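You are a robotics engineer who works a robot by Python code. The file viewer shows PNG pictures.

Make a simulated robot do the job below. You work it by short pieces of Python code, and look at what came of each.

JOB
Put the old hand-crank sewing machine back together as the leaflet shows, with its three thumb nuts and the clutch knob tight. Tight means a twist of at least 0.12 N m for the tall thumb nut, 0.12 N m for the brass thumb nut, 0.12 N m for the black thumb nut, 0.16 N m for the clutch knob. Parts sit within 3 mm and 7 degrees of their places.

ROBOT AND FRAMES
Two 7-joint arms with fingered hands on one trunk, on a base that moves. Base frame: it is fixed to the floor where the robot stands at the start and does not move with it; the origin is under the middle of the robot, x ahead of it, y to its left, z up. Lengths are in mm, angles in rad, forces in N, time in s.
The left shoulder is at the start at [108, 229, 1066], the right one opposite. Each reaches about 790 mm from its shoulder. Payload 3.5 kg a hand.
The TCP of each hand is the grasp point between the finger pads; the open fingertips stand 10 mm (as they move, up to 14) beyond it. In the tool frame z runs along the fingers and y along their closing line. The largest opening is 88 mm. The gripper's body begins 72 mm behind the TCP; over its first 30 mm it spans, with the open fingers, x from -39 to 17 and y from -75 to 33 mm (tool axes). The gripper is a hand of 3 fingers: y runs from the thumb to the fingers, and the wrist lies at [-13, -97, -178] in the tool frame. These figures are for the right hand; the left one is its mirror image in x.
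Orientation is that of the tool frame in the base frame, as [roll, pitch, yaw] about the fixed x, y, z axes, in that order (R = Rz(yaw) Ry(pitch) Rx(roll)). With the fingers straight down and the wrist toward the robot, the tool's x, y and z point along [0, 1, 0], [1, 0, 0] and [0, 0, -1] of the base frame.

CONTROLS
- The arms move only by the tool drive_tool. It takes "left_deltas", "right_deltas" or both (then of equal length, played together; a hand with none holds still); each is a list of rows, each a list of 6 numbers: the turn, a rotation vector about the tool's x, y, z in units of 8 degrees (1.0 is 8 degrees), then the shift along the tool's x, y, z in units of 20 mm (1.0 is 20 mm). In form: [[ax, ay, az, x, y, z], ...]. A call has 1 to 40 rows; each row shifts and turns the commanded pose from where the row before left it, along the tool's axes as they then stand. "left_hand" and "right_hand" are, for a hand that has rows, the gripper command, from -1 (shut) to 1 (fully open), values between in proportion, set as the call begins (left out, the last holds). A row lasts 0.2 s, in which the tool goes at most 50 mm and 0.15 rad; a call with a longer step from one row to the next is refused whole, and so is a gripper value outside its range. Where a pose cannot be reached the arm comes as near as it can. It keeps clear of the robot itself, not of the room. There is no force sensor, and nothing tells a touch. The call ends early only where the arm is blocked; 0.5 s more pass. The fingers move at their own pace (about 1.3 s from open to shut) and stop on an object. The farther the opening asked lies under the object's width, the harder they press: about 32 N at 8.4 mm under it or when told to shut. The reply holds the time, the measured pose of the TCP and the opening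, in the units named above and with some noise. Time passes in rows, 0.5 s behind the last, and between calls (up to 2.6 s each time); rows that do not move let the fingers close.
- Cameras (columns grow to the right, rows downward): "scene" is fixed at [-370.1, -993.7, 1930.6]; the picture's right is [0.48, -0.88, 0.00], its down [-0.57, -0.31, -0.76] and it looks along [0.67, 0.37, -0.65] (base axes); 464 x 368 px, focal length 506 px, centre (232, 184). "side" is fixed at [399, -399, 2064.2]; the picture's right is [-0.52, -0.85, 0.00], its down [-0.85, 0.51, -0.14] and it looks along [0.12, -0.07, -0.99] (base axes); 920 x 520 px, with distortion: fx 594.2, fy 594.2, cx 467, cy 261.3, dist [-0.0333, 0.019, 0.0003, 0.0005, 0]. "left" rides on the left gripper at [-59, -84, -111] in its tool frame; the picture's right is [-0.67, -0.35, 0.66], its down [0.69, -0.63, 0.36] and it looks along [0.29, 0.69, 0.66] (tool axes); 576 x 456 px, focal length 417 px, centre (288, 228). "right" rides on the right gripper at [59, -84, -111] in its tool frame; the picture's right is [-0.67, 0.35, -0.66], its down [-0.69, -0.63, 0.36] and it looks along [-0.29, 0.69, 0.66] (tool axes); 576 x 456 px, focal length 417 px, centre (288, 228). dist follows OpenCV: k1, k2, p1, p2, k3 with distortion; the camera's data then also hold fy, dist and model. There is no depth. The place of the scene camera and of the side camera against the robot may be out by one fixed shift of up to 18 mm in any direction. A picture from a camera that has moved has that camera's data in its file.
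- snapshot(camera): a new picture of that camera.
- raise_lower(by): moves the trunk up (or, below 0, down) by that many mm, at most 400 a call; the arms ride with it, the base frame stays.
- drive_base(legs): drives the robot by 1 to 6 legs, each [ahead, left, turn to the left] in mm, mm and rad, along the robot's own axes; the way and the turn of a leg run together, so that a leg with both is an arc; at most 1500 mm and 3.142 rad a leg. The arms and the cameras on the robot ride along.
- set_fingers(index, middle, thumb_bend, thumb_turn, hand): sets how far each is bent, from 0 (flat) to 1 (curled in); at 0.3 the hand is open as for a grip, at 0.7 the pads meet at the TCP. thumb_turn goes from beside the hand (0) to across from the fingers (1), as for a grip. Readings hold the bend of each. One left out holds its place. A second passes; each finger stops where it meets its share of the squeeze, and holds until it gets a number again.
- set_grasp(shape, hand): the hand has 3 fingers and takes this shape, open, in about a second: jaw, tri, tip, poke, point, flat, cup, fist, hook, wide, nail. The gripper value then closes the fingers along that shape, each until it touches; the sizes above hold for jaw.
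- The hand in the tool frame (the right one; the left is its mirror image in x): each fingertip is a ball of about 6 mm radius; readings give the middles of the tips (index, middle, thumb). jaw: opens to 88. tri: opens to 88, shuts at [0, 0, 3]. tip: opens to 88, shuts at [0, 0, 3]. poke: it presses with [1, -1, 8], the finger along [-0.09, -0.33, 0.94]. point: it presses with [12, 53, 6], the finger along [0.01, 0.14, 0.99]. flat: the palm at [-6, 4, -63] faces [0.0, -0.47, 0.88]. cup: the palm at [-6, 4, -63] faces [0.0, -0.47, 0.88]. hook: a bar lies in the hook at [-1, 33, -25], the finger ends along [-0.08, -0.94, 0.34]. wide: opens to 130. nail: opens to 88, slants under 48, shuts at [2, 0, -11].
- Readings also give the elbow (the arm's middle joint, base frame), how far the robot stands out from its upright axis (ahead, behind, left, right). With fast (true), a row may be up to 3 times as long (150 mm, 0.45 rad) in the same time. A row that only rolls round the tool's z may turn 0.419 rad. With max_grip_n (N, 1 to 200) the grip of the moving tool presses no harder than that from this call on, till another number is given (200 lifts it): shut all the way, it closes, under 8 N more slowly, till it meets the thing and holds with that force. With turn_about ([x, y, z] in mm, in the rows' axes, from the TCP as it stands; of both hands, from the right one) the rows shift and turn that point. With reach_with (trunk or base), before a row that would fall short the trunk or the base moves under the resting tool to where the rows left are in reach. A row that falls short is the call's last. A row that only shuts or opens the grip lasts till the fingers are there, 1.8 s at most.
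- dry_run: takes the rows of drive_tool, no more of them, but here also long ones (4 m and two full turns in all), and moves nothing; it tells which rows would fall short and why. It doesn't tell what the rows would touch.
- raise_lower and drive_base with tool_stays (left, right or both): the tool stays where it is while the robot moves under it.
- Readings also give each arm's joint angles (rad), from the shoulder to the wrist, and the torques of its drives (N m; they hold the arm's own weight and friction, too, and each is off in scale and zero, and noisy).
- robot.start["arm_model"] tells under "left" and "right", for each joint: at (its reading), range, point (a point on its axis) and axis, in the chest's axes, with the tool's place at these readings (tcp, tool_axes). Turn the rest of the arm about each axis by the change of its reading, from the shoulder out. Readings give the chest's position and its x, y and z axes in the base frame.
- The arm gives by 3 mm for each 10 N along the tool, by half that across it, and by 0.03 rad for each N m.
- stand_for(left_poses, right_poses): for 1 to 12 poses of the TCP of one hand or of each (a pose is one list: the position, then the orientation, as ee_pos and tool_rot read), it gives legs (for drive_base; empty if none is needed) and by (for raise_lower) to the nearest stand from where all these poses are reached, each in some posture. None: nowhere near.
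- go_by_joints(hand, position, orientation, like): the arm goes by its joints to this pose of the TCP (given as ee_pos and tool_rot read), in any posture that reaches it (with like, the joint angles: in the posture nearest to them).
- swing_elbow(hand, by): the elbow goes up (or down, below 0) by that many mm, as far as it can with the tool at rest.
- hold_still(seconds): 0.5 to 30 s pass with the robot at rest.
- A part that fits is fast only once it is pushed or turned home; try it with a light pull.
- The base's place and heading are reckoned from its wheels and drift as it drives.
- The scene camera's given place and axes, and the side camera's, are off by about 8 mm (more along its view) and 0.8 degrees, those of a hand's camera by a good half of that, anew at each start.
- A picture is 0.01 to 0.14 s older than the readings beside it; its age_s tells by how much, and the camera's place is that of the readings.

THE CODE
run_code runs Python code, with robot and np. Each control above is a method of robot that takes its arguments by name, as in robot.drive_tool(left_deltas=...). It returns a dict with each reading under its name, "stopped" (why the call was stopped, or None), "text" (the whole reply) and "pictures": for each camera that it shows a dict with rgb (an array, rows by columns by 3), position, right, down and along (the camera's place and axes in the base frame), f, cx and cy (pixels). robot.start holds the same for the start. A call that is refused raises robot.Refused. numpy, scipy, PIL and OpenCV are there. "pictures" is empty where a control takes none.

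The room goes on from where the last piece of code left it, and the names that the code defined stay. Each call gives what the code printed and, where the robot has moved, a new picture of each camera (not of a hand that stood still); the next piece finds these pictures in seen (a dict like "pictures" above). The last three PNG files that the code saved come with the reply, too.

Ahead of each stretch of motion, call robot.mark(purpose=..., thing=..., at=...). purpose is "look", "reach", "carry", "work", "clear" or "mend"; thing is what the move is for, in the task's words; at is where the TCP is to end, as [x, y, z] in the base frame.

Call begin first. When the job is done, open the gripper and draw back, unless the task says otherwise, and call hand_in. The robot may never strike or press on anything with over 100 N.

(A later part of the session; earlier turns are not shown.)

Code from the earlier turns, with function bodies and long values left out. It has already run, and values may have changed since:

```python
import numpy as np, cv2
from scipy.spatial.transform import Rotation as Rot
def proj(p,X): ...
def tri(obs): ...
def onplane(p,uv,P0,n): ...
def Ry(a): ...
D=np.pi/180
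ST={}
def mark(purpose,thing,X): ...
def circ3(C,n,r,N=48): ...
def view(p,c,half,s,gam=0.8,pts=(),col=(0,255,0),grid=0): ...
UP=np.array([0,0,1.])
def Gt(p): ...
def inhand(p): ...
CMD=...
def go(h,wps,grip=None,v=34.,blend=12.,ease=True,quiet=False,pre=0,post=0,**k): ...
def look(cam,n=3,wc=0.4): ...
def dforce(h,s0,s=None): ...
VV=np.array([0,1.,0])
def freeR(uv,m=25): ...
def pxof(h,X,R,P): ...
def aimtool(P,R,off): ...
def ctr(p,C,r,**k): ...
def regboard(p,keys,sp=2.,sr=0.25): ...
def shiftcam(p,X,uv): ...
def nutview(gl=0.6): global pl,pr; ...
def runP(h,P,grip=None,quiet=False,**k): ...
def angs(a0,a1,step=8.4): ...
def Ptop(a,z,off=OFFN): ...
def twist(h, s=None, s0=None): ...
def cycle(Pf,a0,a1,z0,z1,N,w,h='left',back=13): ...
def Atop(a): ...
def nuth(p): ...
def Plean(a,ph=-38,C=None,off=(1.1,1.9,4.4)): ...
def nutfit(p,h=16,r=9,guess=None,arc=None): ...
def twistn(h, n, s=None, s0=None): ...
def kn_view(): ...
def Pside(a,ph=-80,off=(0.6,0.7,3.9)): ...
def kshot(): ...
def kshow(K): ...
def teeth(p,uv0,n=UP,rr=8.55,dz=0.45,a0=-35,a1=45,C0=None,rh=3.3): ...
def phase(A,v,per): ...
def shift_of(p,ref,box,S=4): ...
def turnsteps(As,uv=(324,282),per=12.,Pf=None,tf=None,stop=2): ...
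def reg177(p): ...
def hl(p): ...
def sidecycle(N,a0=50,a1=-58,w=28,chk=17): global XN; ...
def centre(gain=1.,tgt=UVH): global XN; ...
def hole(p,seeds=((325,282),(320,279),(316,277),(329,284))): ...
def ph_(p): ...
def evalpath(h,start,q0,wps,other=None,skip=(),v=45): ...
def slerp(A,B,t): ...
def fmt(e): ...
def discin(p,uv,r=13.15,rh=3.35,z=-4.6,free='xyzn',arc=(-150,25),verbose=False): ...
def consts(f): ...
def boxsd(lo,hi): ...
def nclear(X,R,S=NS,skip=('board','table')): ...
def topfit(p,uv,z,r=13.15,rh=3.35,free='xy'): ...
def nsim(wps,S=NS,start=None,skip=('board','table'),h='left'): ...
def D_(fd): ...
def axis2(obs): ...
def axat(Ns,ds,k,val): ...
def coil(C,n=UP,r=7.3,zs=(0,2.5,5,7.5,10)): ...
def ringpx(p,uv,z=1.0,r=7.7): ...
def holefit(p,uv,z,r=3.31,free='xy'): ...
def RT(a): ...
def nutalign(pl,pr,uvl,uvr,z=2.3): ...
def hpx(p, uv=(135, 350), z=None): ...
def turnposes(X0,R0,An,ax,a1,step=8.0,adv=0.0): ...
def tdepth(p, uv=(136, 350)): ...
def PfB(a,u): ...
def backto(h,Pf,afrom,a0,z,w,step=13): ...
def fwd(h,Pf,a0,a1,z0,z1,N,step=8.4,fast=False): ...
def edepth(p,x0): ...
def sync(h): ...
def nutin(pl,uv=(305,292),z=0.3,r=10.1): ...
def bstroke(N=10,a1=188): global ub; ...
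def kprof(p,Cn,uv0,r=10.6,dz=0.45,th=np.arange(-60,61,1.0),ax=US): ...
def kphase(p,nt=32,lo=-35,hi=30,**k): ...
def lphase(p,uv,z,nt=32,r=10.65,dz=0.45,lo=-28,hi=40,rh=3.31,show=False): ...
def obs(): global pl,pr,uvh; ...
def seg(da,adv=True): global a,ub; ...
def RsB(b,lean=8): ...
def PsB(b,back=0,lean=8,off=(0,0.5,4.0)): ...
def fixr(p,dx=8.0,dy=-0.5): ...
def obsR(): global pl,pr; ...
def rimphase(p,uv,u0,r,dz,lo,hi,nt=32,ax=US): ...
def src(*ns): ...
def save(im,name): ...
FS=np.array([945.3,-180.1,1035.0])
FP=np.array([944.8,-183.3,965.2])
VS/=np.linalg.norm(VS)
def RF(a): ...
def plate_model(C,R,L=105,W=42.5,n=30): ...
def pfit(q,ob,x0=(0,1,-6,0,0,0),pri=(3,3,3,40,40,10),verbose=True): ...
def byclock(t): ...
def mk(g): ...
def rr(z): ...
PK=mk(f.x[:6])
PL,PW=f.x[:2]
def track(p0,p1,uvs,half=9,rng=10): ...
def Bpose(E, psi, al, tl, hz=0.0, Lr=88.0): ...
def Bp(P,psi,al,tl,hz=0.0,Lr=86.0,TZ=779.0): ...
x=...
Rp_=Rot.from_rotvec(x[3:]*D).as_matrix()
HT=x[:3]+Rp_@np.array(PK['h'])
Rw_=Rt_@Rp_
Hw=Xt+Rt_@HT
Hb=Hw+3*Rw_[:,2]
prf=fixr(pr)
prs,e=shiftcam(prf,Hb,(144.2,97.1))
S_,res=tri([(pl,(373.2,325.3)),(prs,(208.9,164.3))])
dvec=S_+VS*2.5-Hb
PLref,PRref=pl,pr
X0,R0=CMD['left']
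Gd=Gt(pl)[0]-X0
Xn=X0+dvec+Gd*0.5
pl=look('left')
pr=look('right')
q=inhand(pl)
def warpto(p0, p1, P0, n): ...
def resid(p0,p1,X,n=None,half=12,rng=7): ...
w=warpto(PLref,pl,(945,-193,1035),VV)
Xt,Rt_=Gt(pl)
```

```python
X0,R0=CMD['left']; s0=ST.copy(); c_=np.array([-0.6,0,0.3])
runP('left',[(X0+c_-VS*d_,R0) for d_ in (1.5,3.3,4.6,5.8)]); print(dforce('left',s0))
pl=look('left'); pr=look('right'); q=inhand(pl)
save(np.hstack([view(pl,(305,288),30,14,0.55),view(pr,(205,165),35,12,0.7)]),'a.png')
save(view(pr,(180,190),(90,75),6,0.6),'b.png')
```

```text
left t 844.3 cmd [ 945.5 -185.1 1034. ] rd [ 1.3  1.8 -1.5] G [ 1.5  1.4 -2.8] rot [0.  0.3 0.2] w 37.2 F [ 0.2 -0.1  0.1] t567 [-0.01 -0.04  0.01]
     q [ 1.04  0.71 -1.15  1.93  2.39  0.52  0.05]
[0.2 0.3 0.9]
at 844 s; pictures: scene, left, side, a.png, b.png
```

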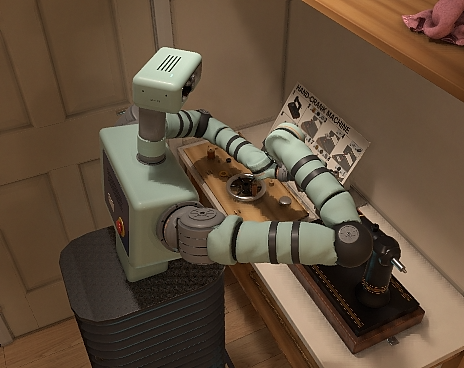

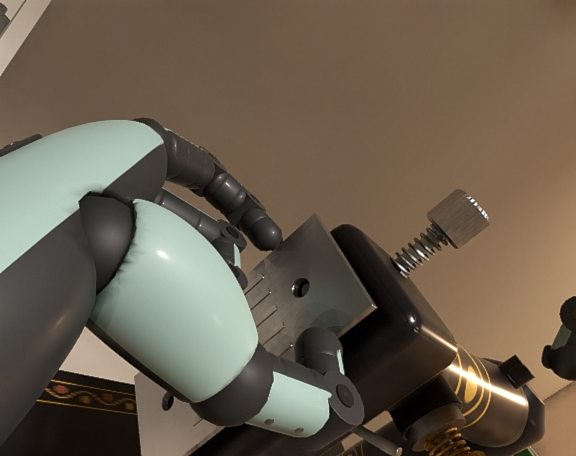

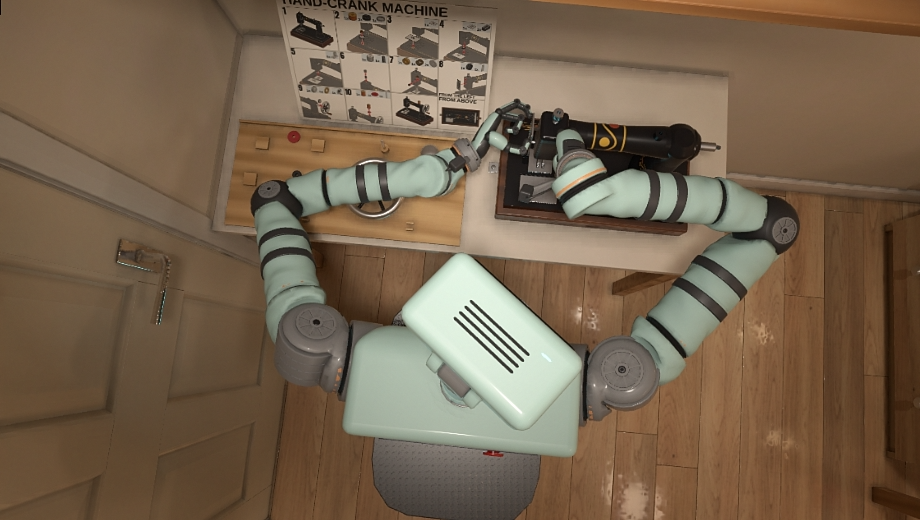

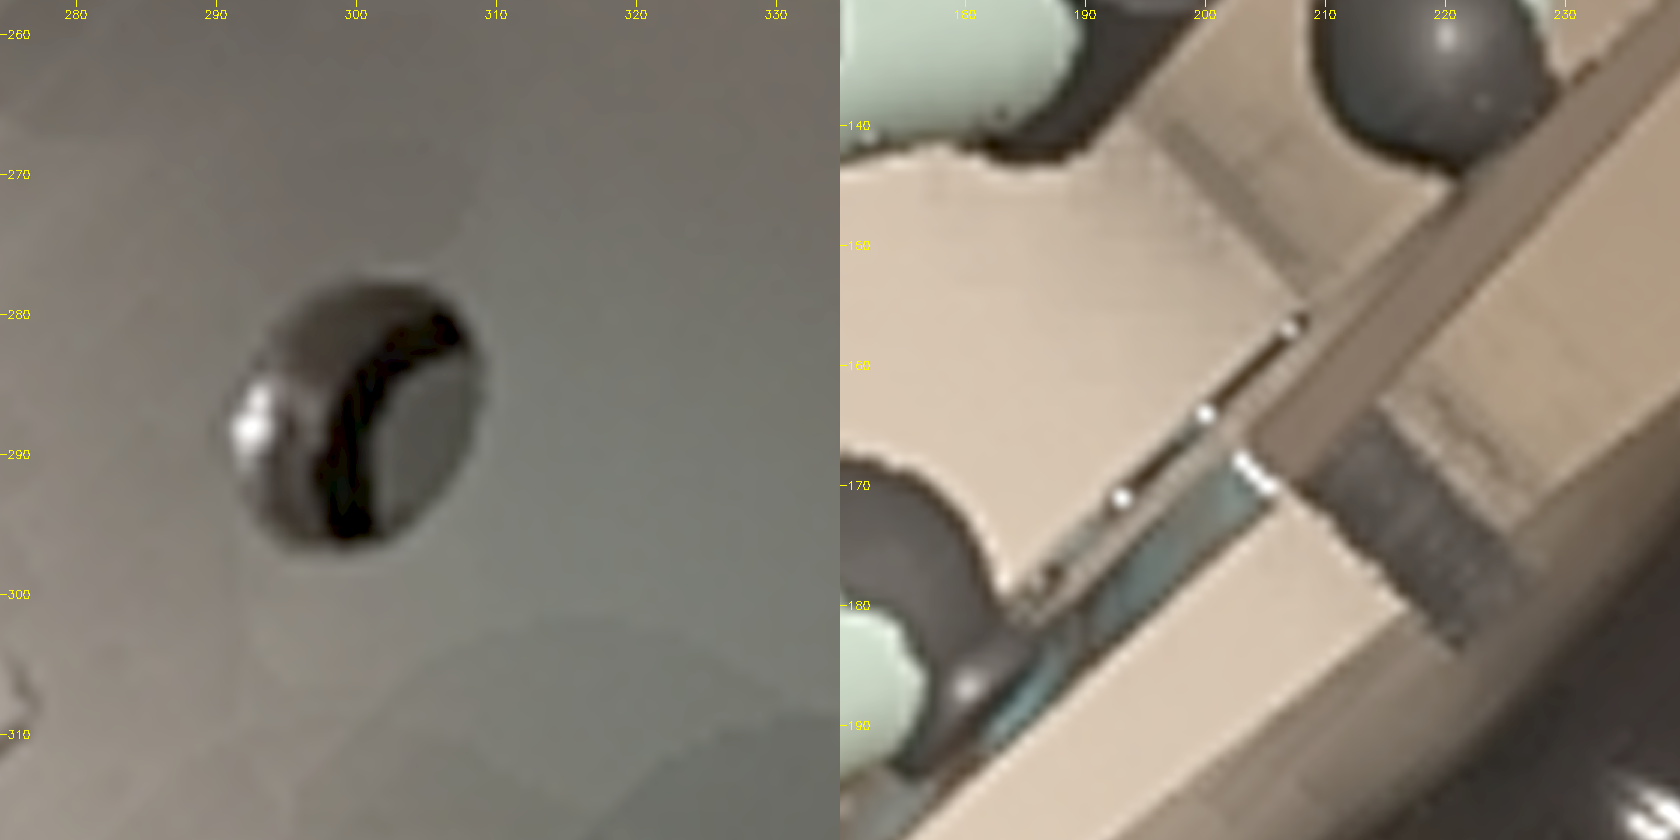

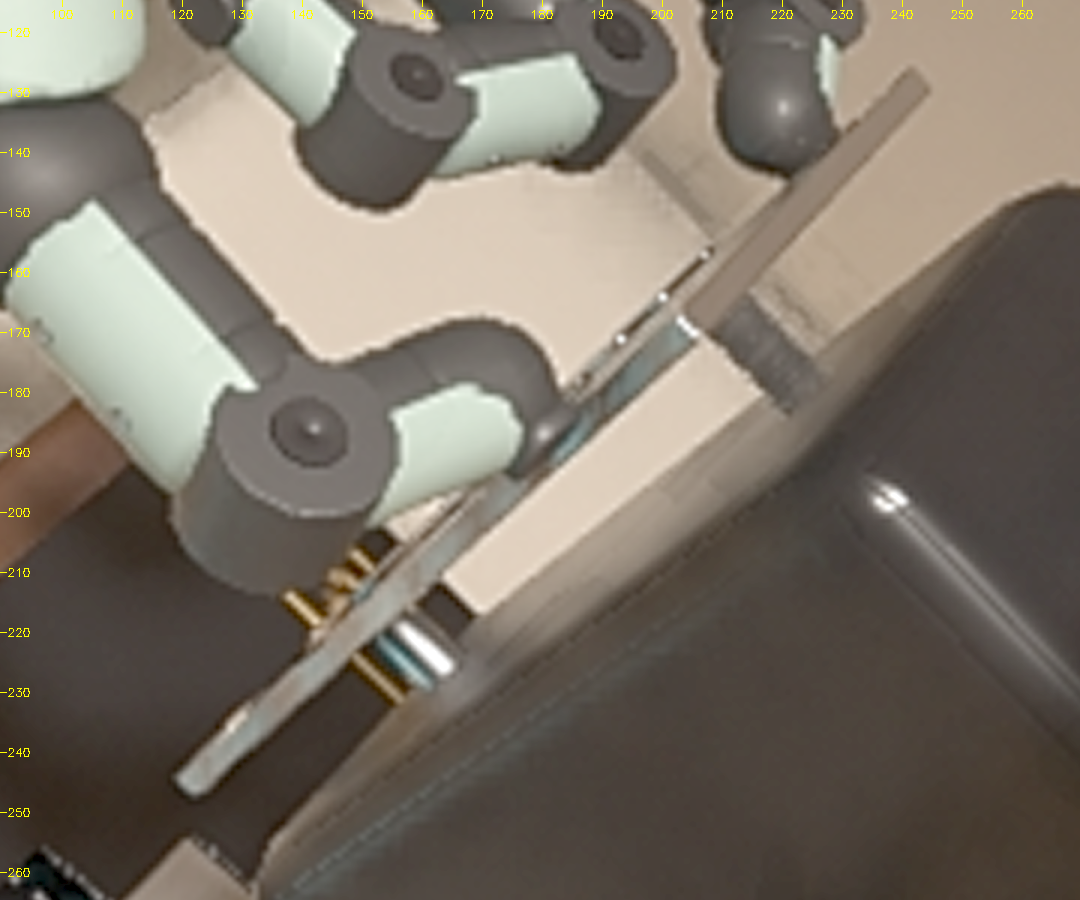

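```python
save(view(pl,(270,320),(150,135),4,0.5),'b.png')
x=pfit(q,{'a':(315.3,213),'b':(374.3,305.5),'h':(300.4,287.5),'h2':(167.7,402),'d':(134.5,377.5)},x0=x,pri=(2,1,1,2,20,3))
Rp_=Rot.from_rotvec(x[3:]*D).as_matrix(); Xt,Rt_=Gt(pl); HT=x[:3]+Rp_@np.array(PK['h']); print(HT,Xt+Rt_@(HT+2.6*Rp_[:,2]),(Rt_@Rp_).round(3))
n_=Rp_[:,2]; St=Rt_.T@(S_-Xt); print('stud in tool',St, 'hole back',HT+2.6*n_)
print(resid(PLref,pl,(953,-217,1060)))
for dep in (0,0.7,1.4):
    Pt=onplane(q,(306.3,290.3),HT+(2.6-dep)*n_,n_); print(dep,Rt_@(Pt-HT-(2.6-dep)*n_))
save(view(q,(302,288),16,28,0.45,pts=[circ3(HT,n_,3.7,40),circ3(HT+2.6*n_,n_,3.55,40),circ3(onplane(q,(306.3,290.3),HT+2*n_,n_),n_,2.2,30)]),'a.png')
```

```text
[33.17 -1.31 -8.41 -0.01  3.22  0.81] [ 0.2 -0.8 -1.1 -0.   0.8  0.4  0.2  0.1 -0.4  0. ]
[-1.77 -1.81 -6.45] [ 944.58 -180.2  1034.04] [[ 0.01  1.   -0.01]
 [-0.03 -0.01 -1.  ]
 [-1.    0.01  0.03]]
stud in tool [-2.19 -1.19 -4.02] hole back [-1.63 -1.81 -3.86]
(array([-0.84,  1.61]), 0.96, array([398.24, 263.79]))
0 [-0.16  0.01  0.15]
0.7 [-0.7   0.02  0.44]
1.4 [-1.23  0.03  0.74]
at 844 s; pictures: b.png, a.png
```

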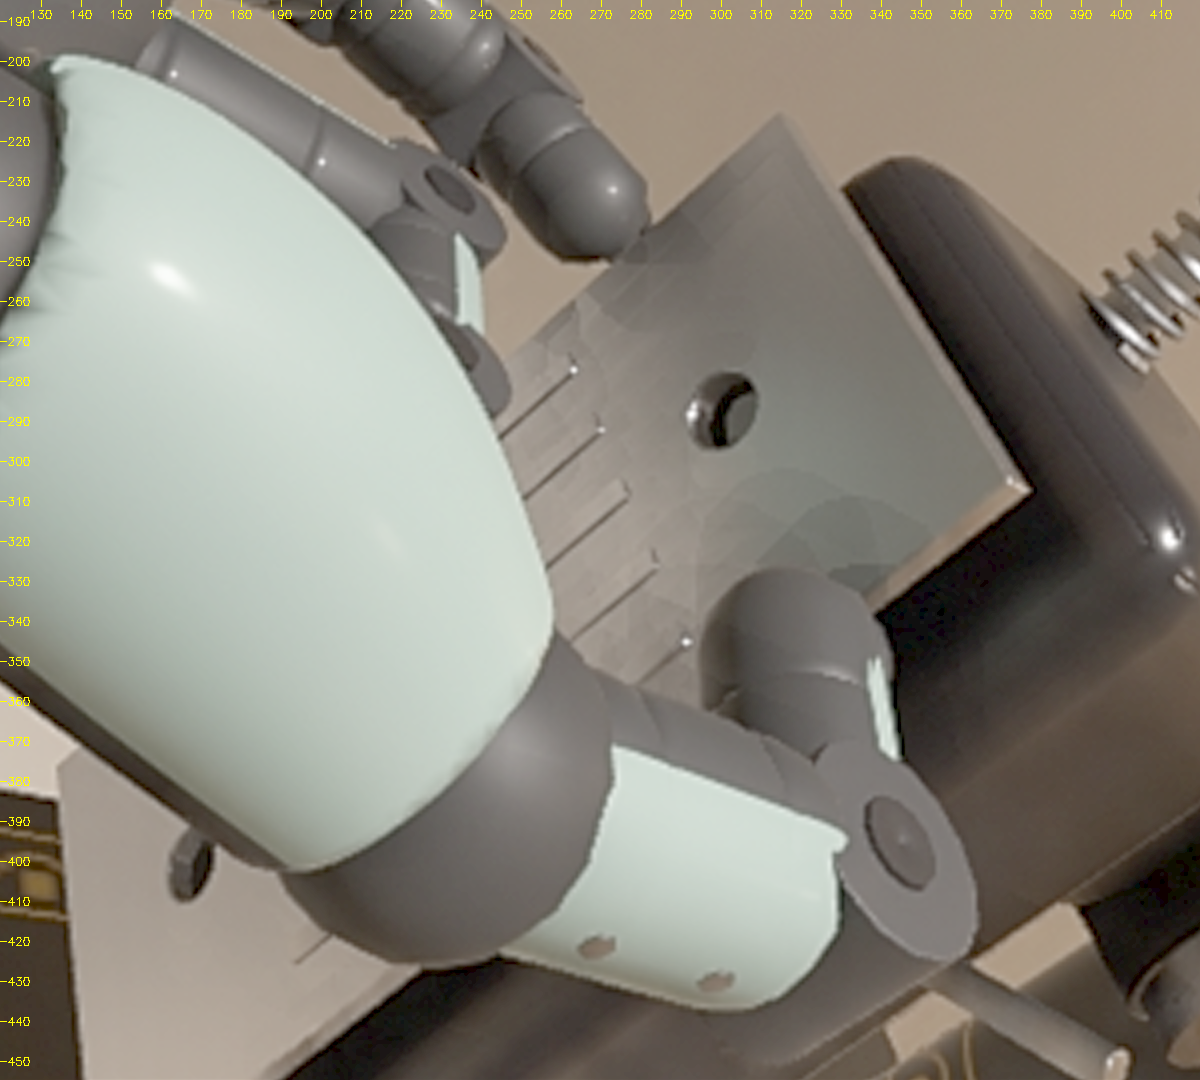

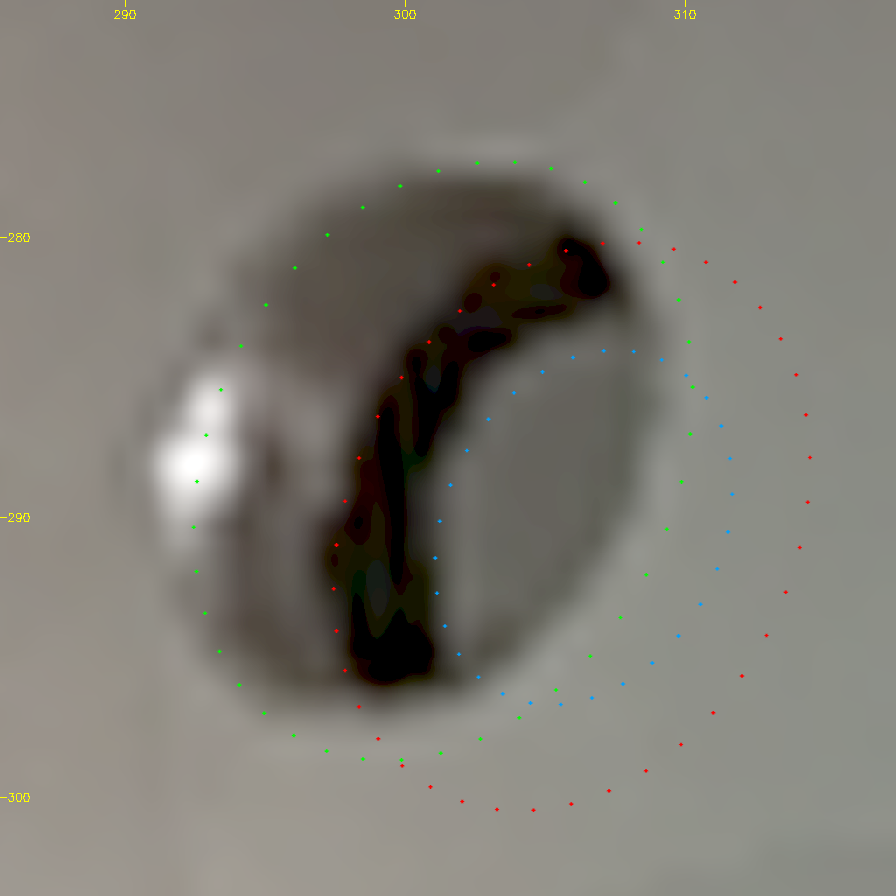

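```python
X0,R0=CMD['left']; s0=ST.copy(); c_=np.array([-0.3,0,1.1])
runP('left',[(X0+c_-VS*d_,R0) for d_ in (0,0.8,2.0,3.2,4.2)]); print(dforce('left',s0))
pl=look('left'); pr=look('right'); q=inhand(pl)
save(np.hstack([view(pl,(305,288),30,14,0.55),view(pl,(168,400),30,14,0.55)]),'a.png')
save(view(pr,(180,190),(90,75),6,0.6),'b.png')
```

```text
left t 845.5 cmd [ 945.2 -189.3 1035.1] rd [ 1.4  0.  -0. ] G [ 1.6  0.  -1.4] rot [-0.   0.3  0.2] w 37.3 F [-1.7  0.7 -0.6] t567 [-0.09  0.21  0.01]
     q [ 1.05  0.7  -1.15  1.92  2.4   0.53  0.04]
[-2.1  1.1 -0.7]
at 846 s; pictures: scene, left, side, a.png, b.png
```

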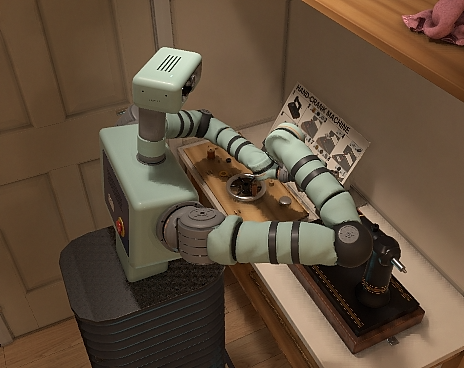

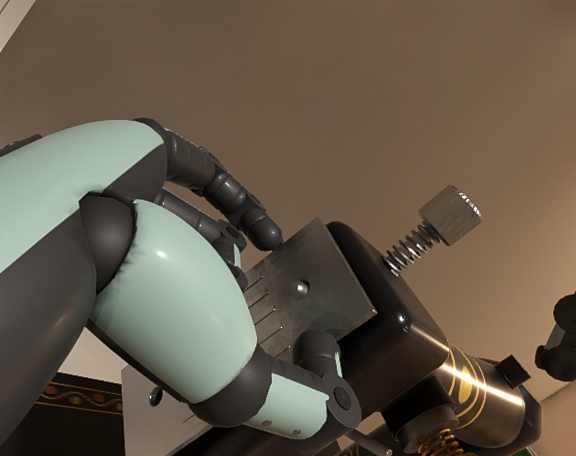

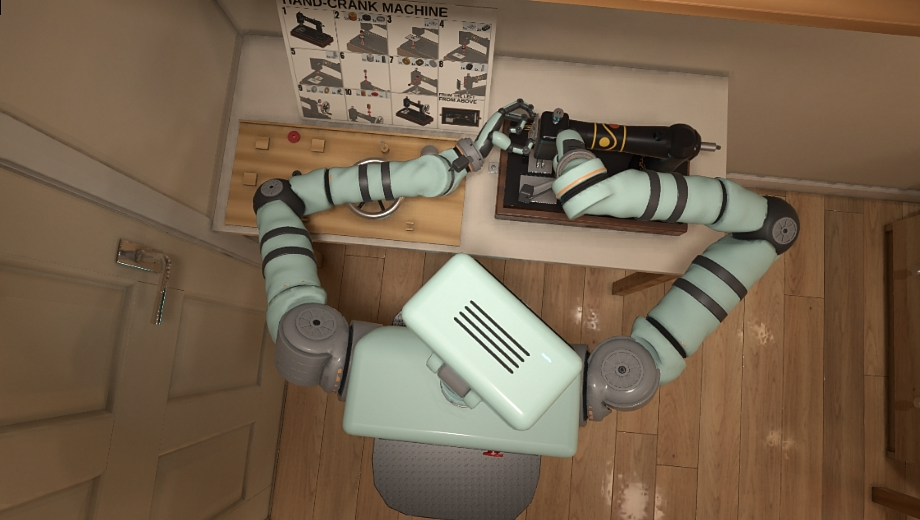

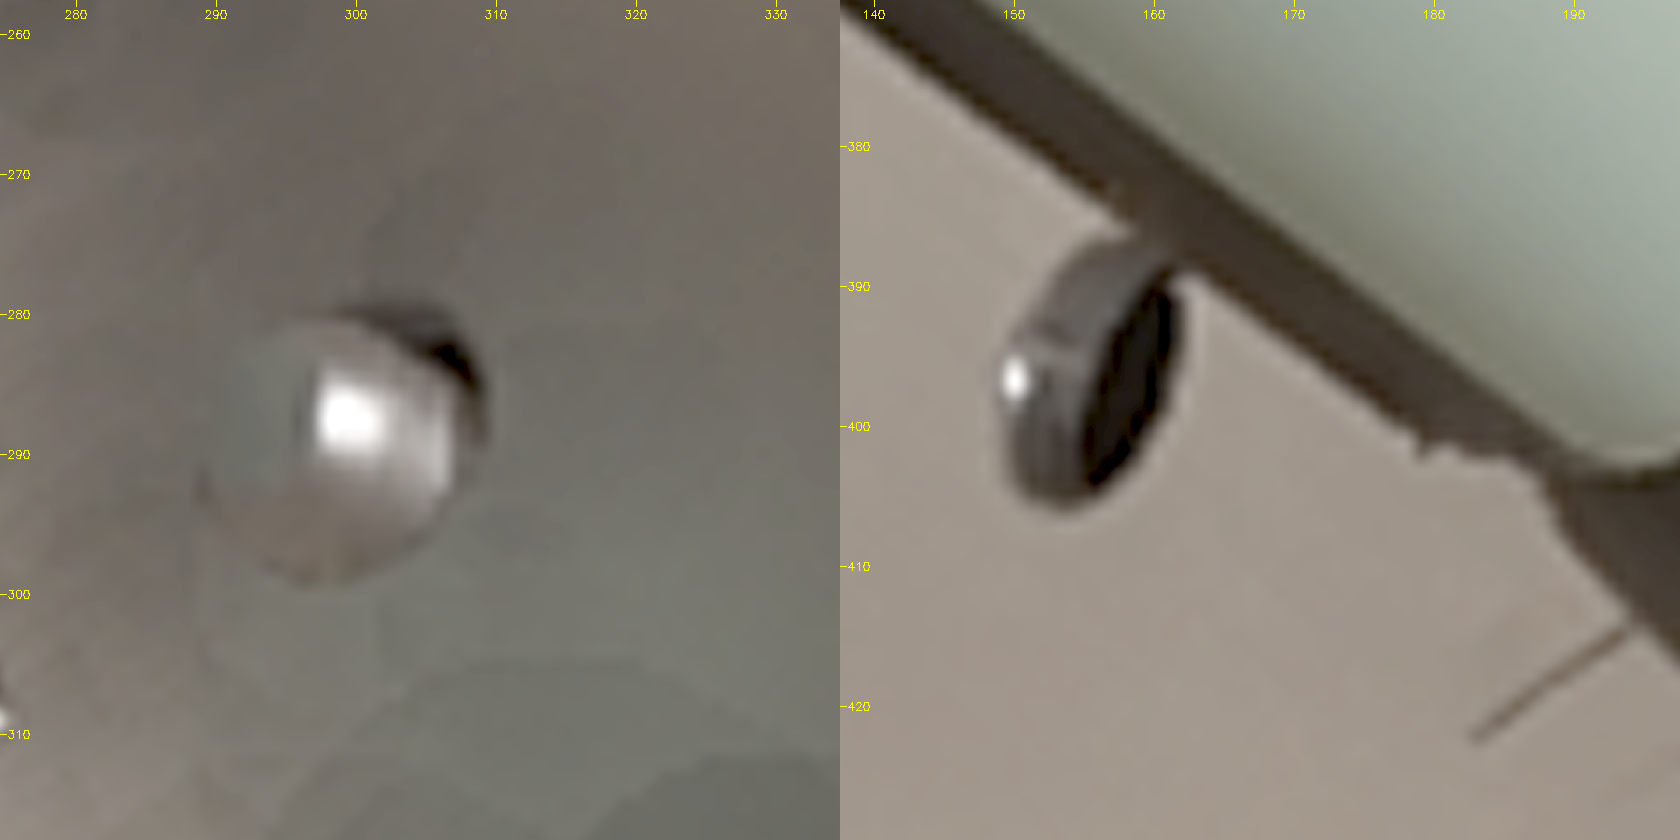

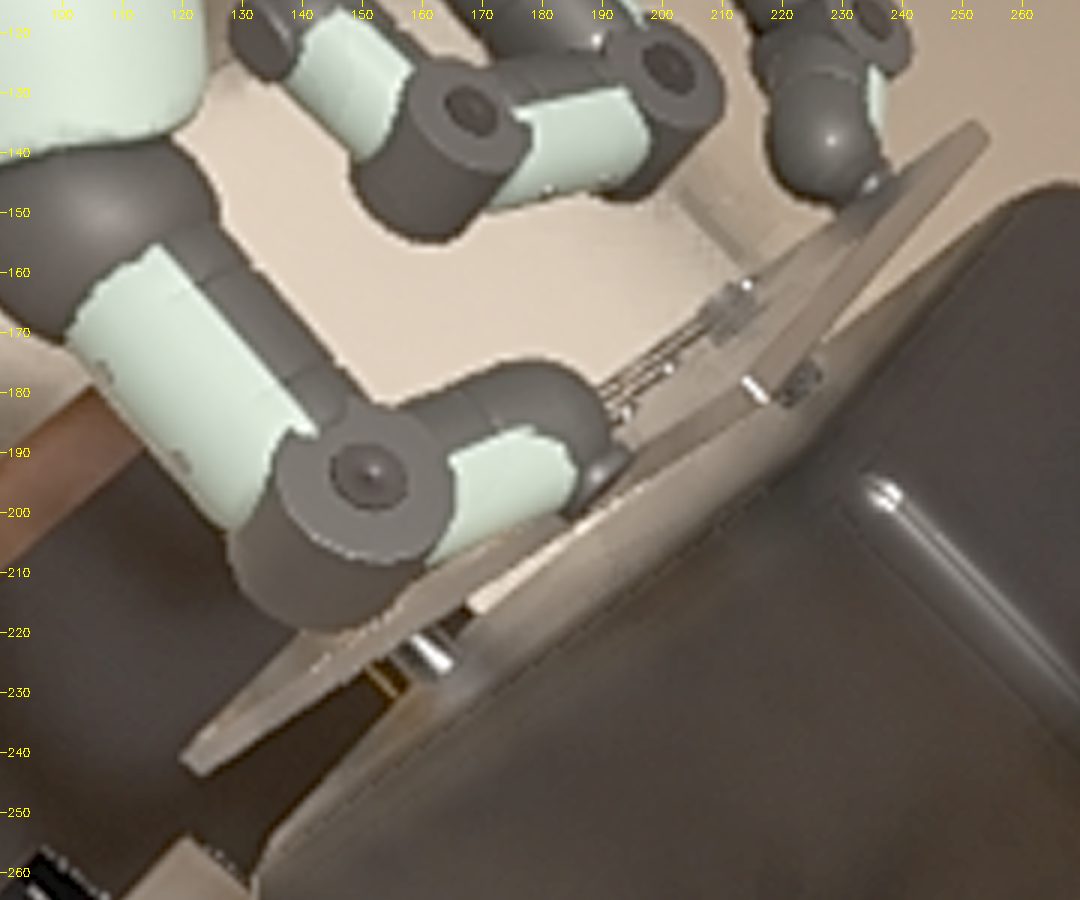

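```python
save(view(pl,(255,325),(150,130),6,0.5,pts=[plate_model(x[:3],Rp_,PL,PW)]),'b.png')
```

```text
at 846 s; pictures: b.png
```

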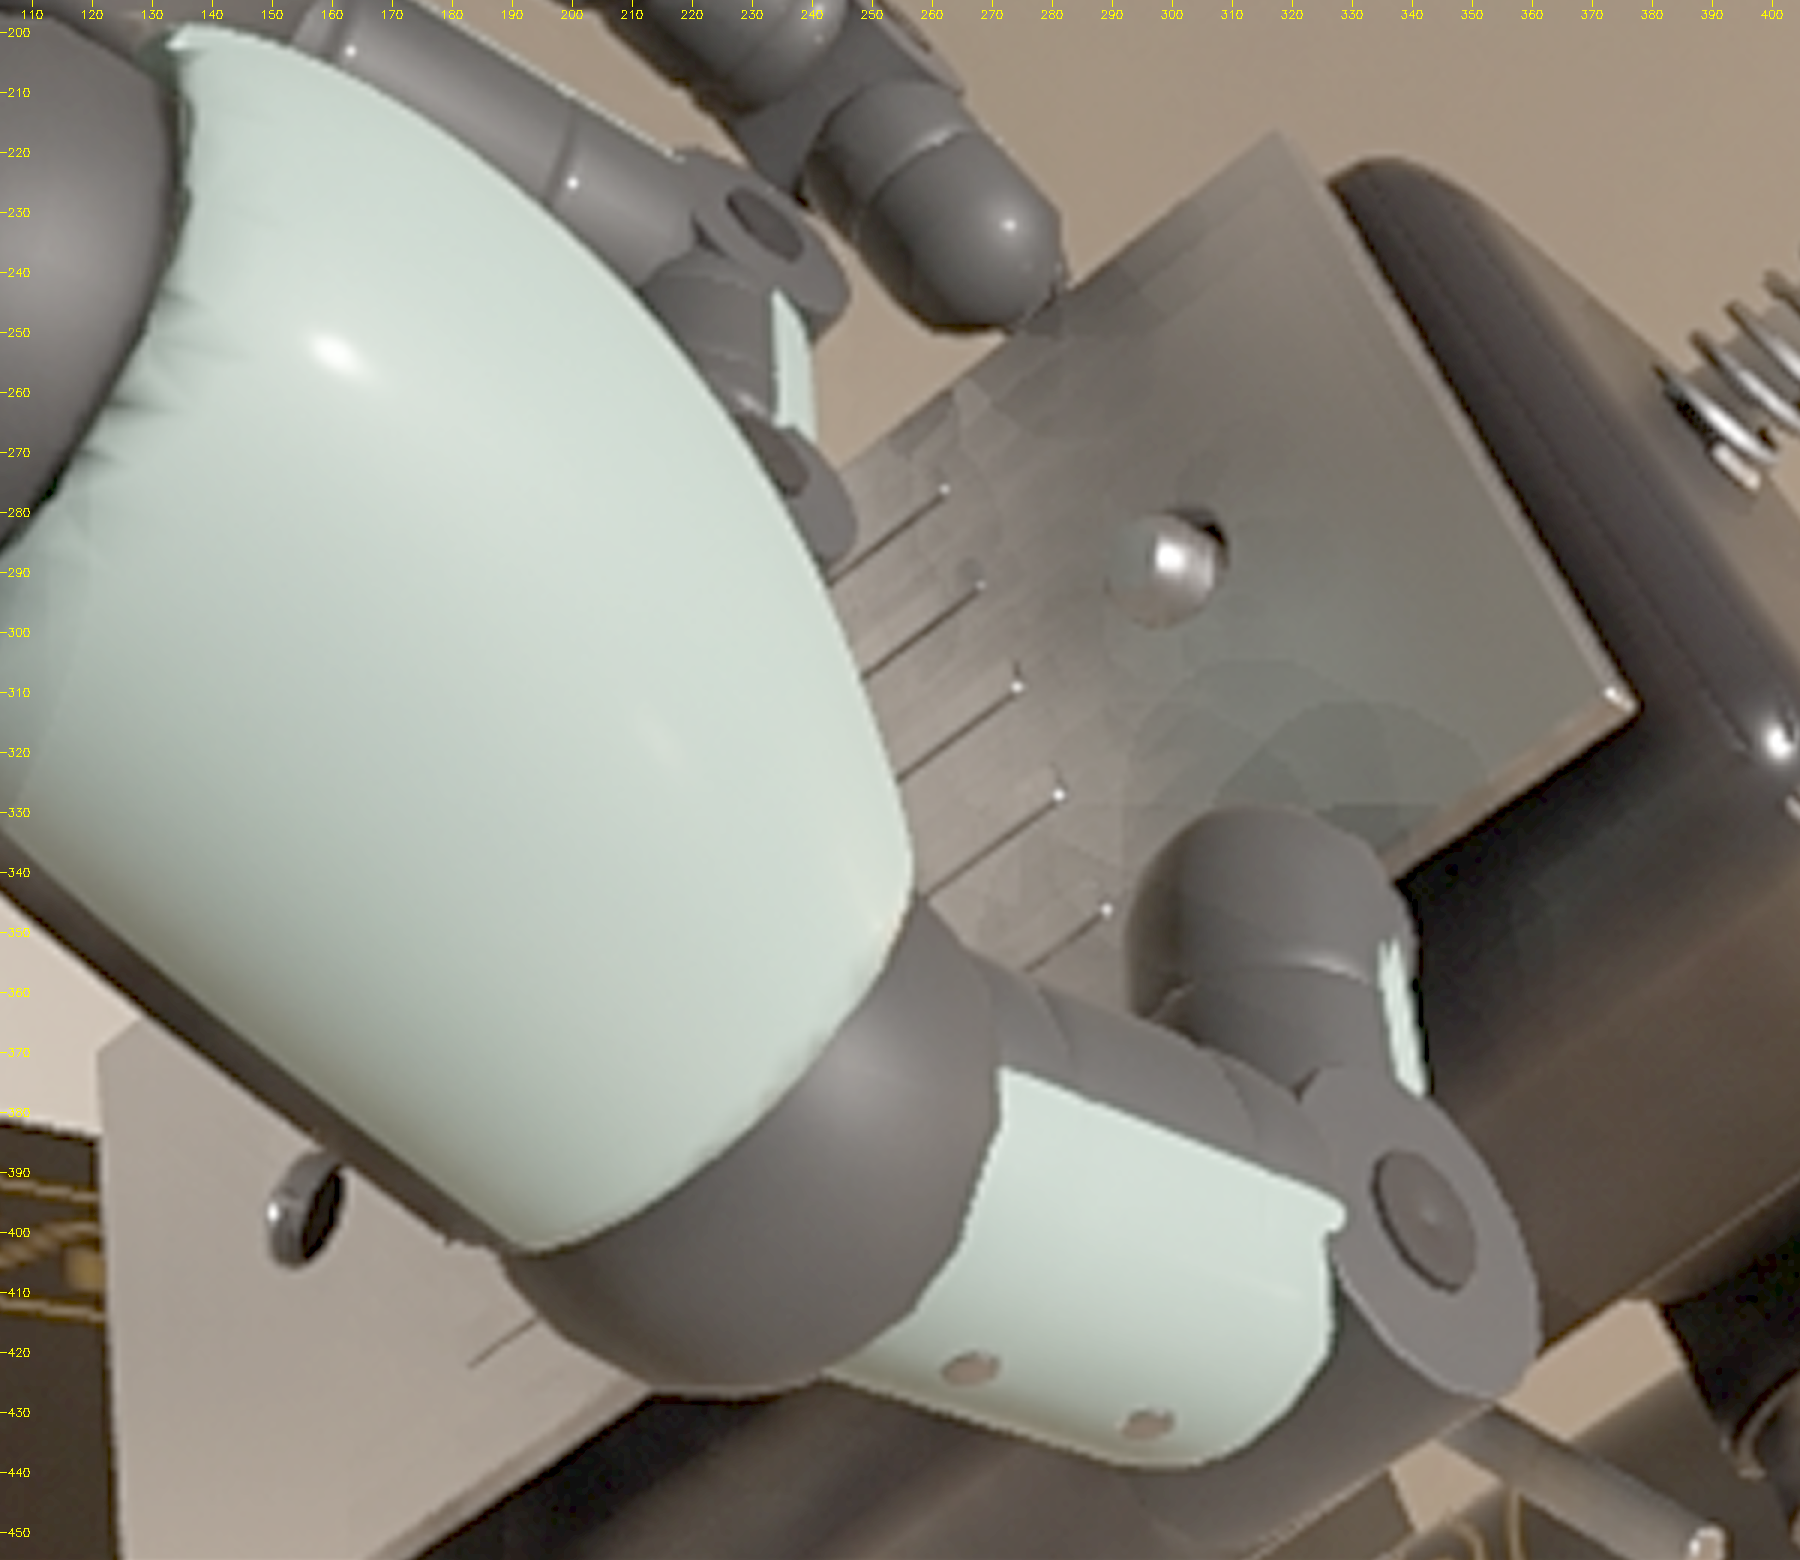

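```python
x=pfit(q,{'a':(317.3,216.3),'b':(374,310.3),'r1':(262,275.3),'r2':(268,291.3),'r3':(274,308),'r4':(281,326),'r5':(288.7,345.3),'h2':(155.6,396.2),'d':(120.8,370.3)},x0=x,pri=(2,1,1,2,20,5))
Rp_=Rot.from_rotvec(x[3:]*D).as_matrix(); Xt,Rt_=Gt(pl); HT=x[:3]+Rp_@np.array(PK['h']); Rw_=Rt_@Rp_
Hb=Xt+Rt_@(HT+2.6*Rp_[:,2]); print(HT,Hb,Hb+70*Rw_[:,0],Rw_.round(3))
print(resid(PLref,pl,(953,-217,1060)))
# pin from the picture taken at the table and the right camera
pa=byclock(837.8); print(proj(pa,FP)); save(view(pa,(360,38),20,16,0.6,pts=[[FP]]),'a.png')
```

```text
[34.07  0.05 -9.9  -0.53  8.03  2.05] [ 1.   0.2 -0.3  1.  -0.3 -0.2 -0.3 -0.5  0.2 -0.3  0.1 -0.3 -0.1 -0.1  0.5  0.6 -0.2  0.1]
[-0.57 -1.18 -5.  ] [ 944.96 -186.87 1034.7 ] [ 947.24 -183.19  964.84] [[ 0.03  1.    0.01]
 [ 0.05  0.   -1.  ]
 [-1.    0.03 -0.05]]
(array([-0.44,  1.44]), 0.94, array([388.44, 261.76]))
[357.91  33.59]
at 846 s; pictures: a.png
```

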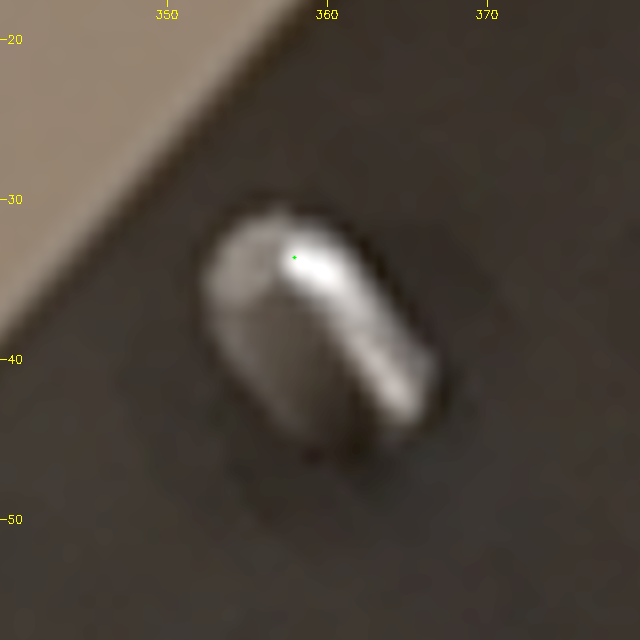

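```python
X0,R0=CMD['left']; s0=ST.copy(); An=np.array([945.2-1.5,-186,1035.8])
P=[]
for f_ in (0.4,0.8,1.0):
    Q=Ry(1.3*D*f_); P.append((An+Q@(X0-An)+f_*np.array([-0.5,0,-0.7]),Q@R0))
runP('left',P); print(dforce('left',s0))
pl=look('left'); pr=look('right'); q=inhand(pl)
save(np.hstack([view(pl,(305,288),30,14,0.55),view(pl,(165,400),30,14,0.55)]),'a.png')
save(view(pr,(180,190),(90,75),6,0.6),'b.png')
```

```text
left t 846.4 cmd [ 944.7 -189.3 1034.4] rd [ 1.7 -0.1  0.2] G [ 2.7 -0.1 -0.6] rot [-0.1  0.   0.3] w 37.2 F [-0.2  0.5 -0.8] t567 [-0.17 -0.02  0.02]
     q [ 1.06  0.7  -1.16  1.93  2.42  0.54  0.04]
[ 1.5 -0.2 -0.2]
at 846 s; pictures: scene, side, a.png, b.png
```

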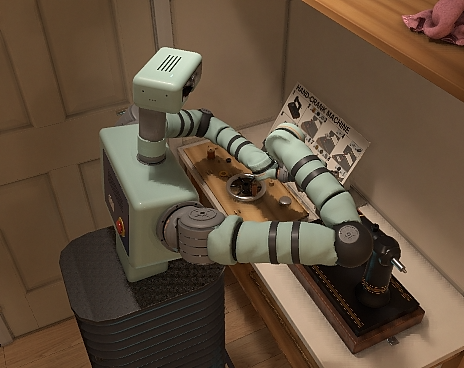

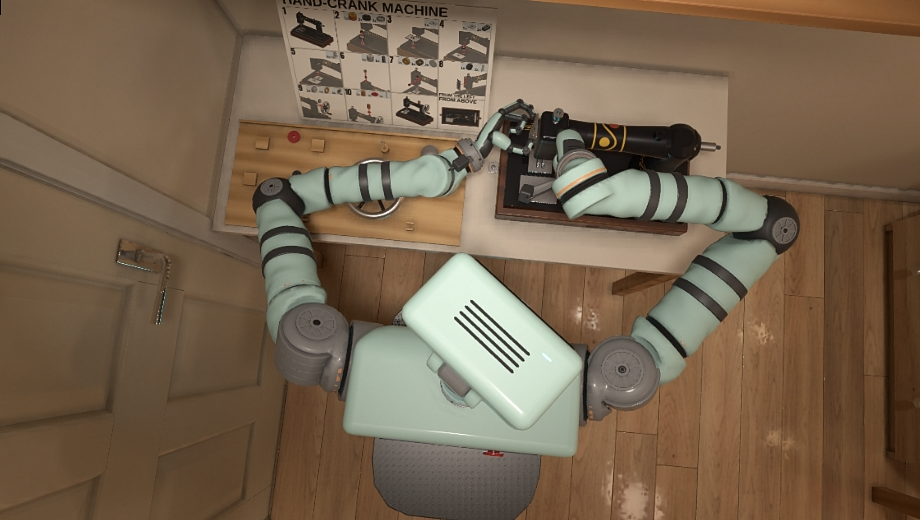

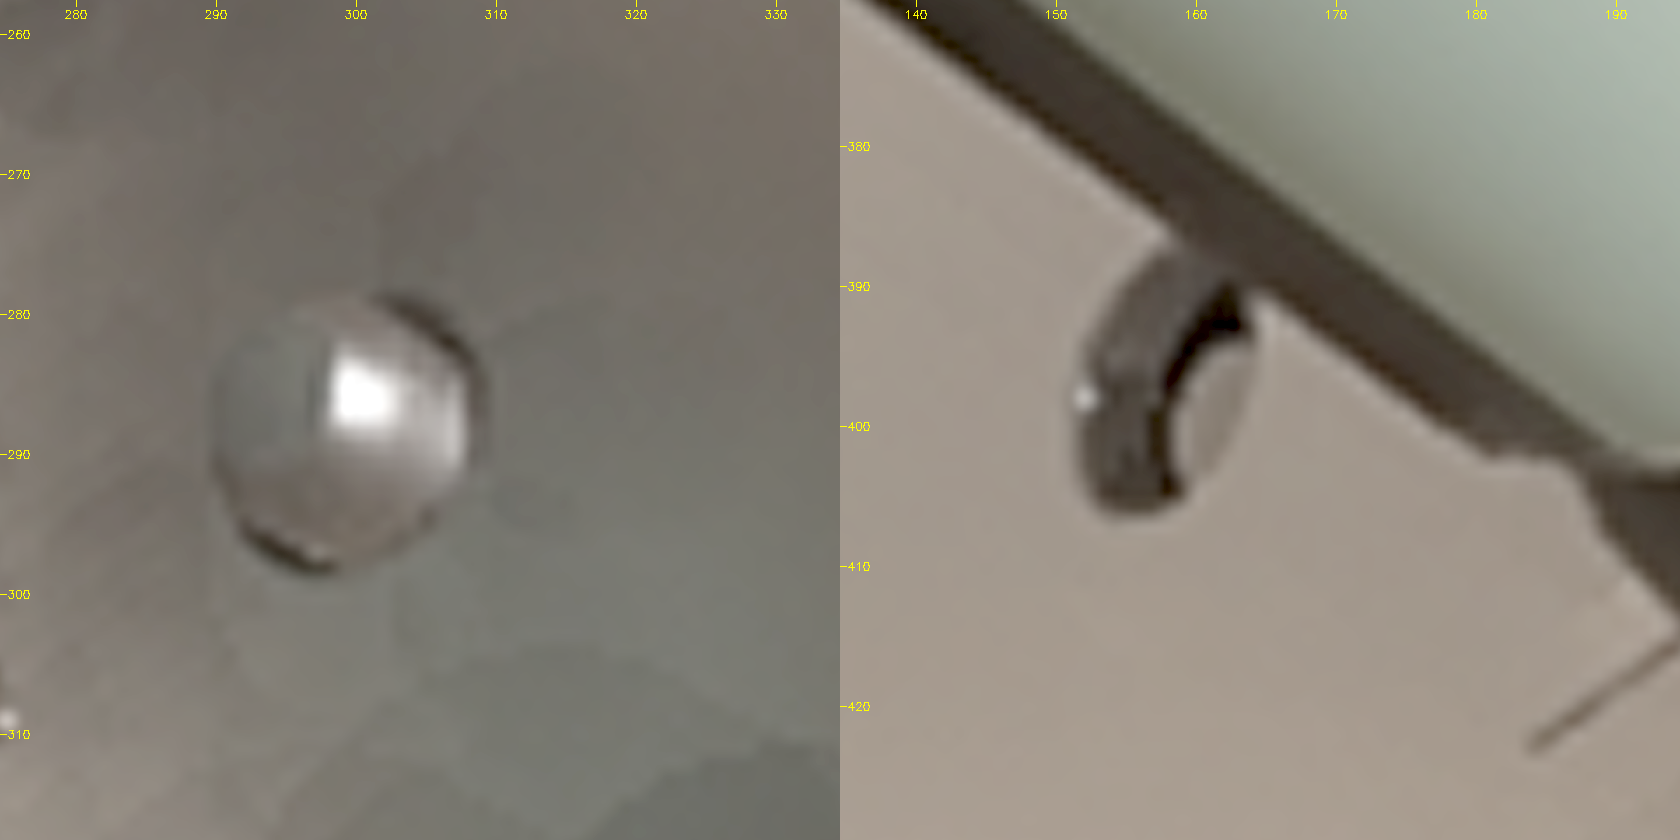

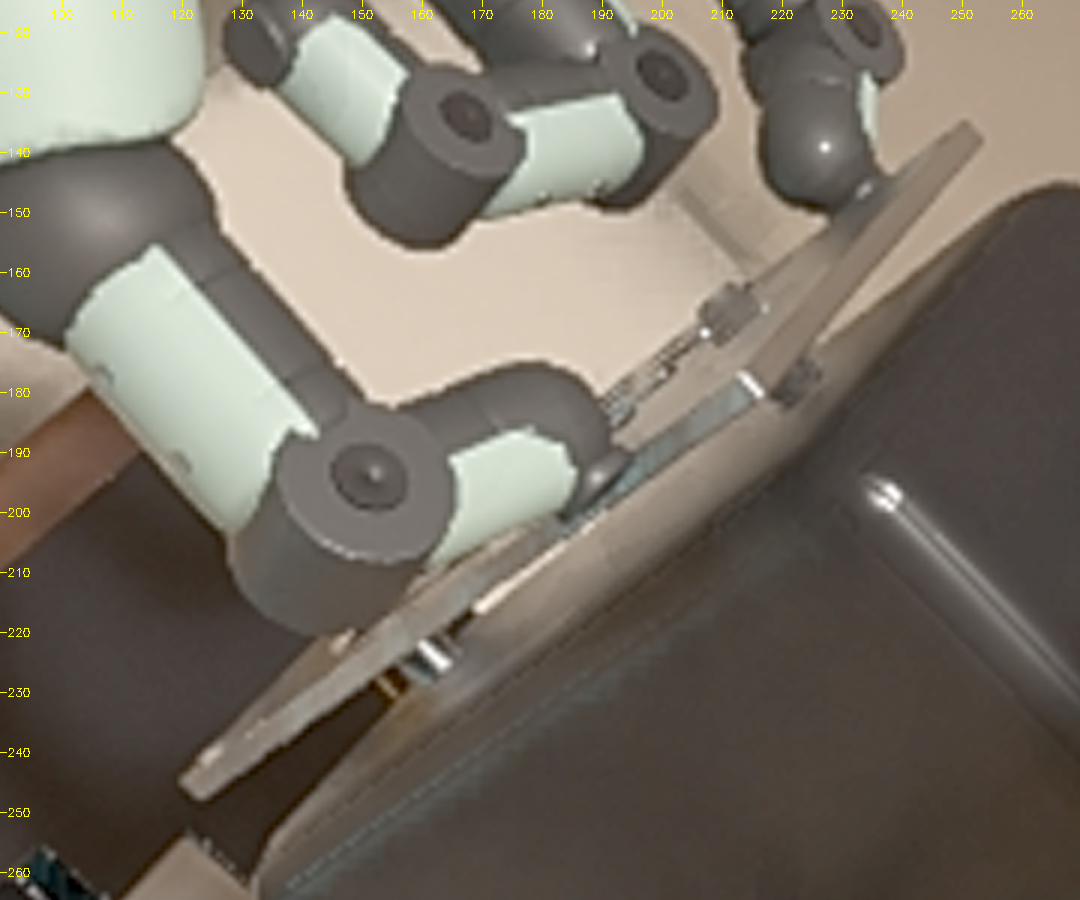

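```python
mark('work','face plate',[945,-195,1034])
X0,R0=CMD['left']; s0=ST.copy()
runP('left',[(X0-VS*d_,R0) for d_ in (1.3,2.6,3.9,5.0)]); print(dforce('left',s0))
pl=look('left'); pr=look('right'); q=inhand(pl)
save(np.hstack([view(pl,(300,288),30,14,0.55),view(pl,(165,400),30,14,0.55)]),'a.png')
save(view(pr,(190,195),(90,75),6,0.6),'b.png')
```

```text
left t 847.4 cmd [ 944.6 -194.3 1034.4] rd [ 1.   2.6 -1.3] G [ 0.6  1.1 -1.6] rot [-0.   0.   0.2] w 37.1 F [-0.1  3.5 -1.3] t567 [-0.17 -0.31  0.04]
     q [ 1.07  0.69 -1.17  1.92  2.42  0.55  0.04]
[-0.   3.2 -0.6]
at 847 s; pictures: scene, side, a.png, b.png
```

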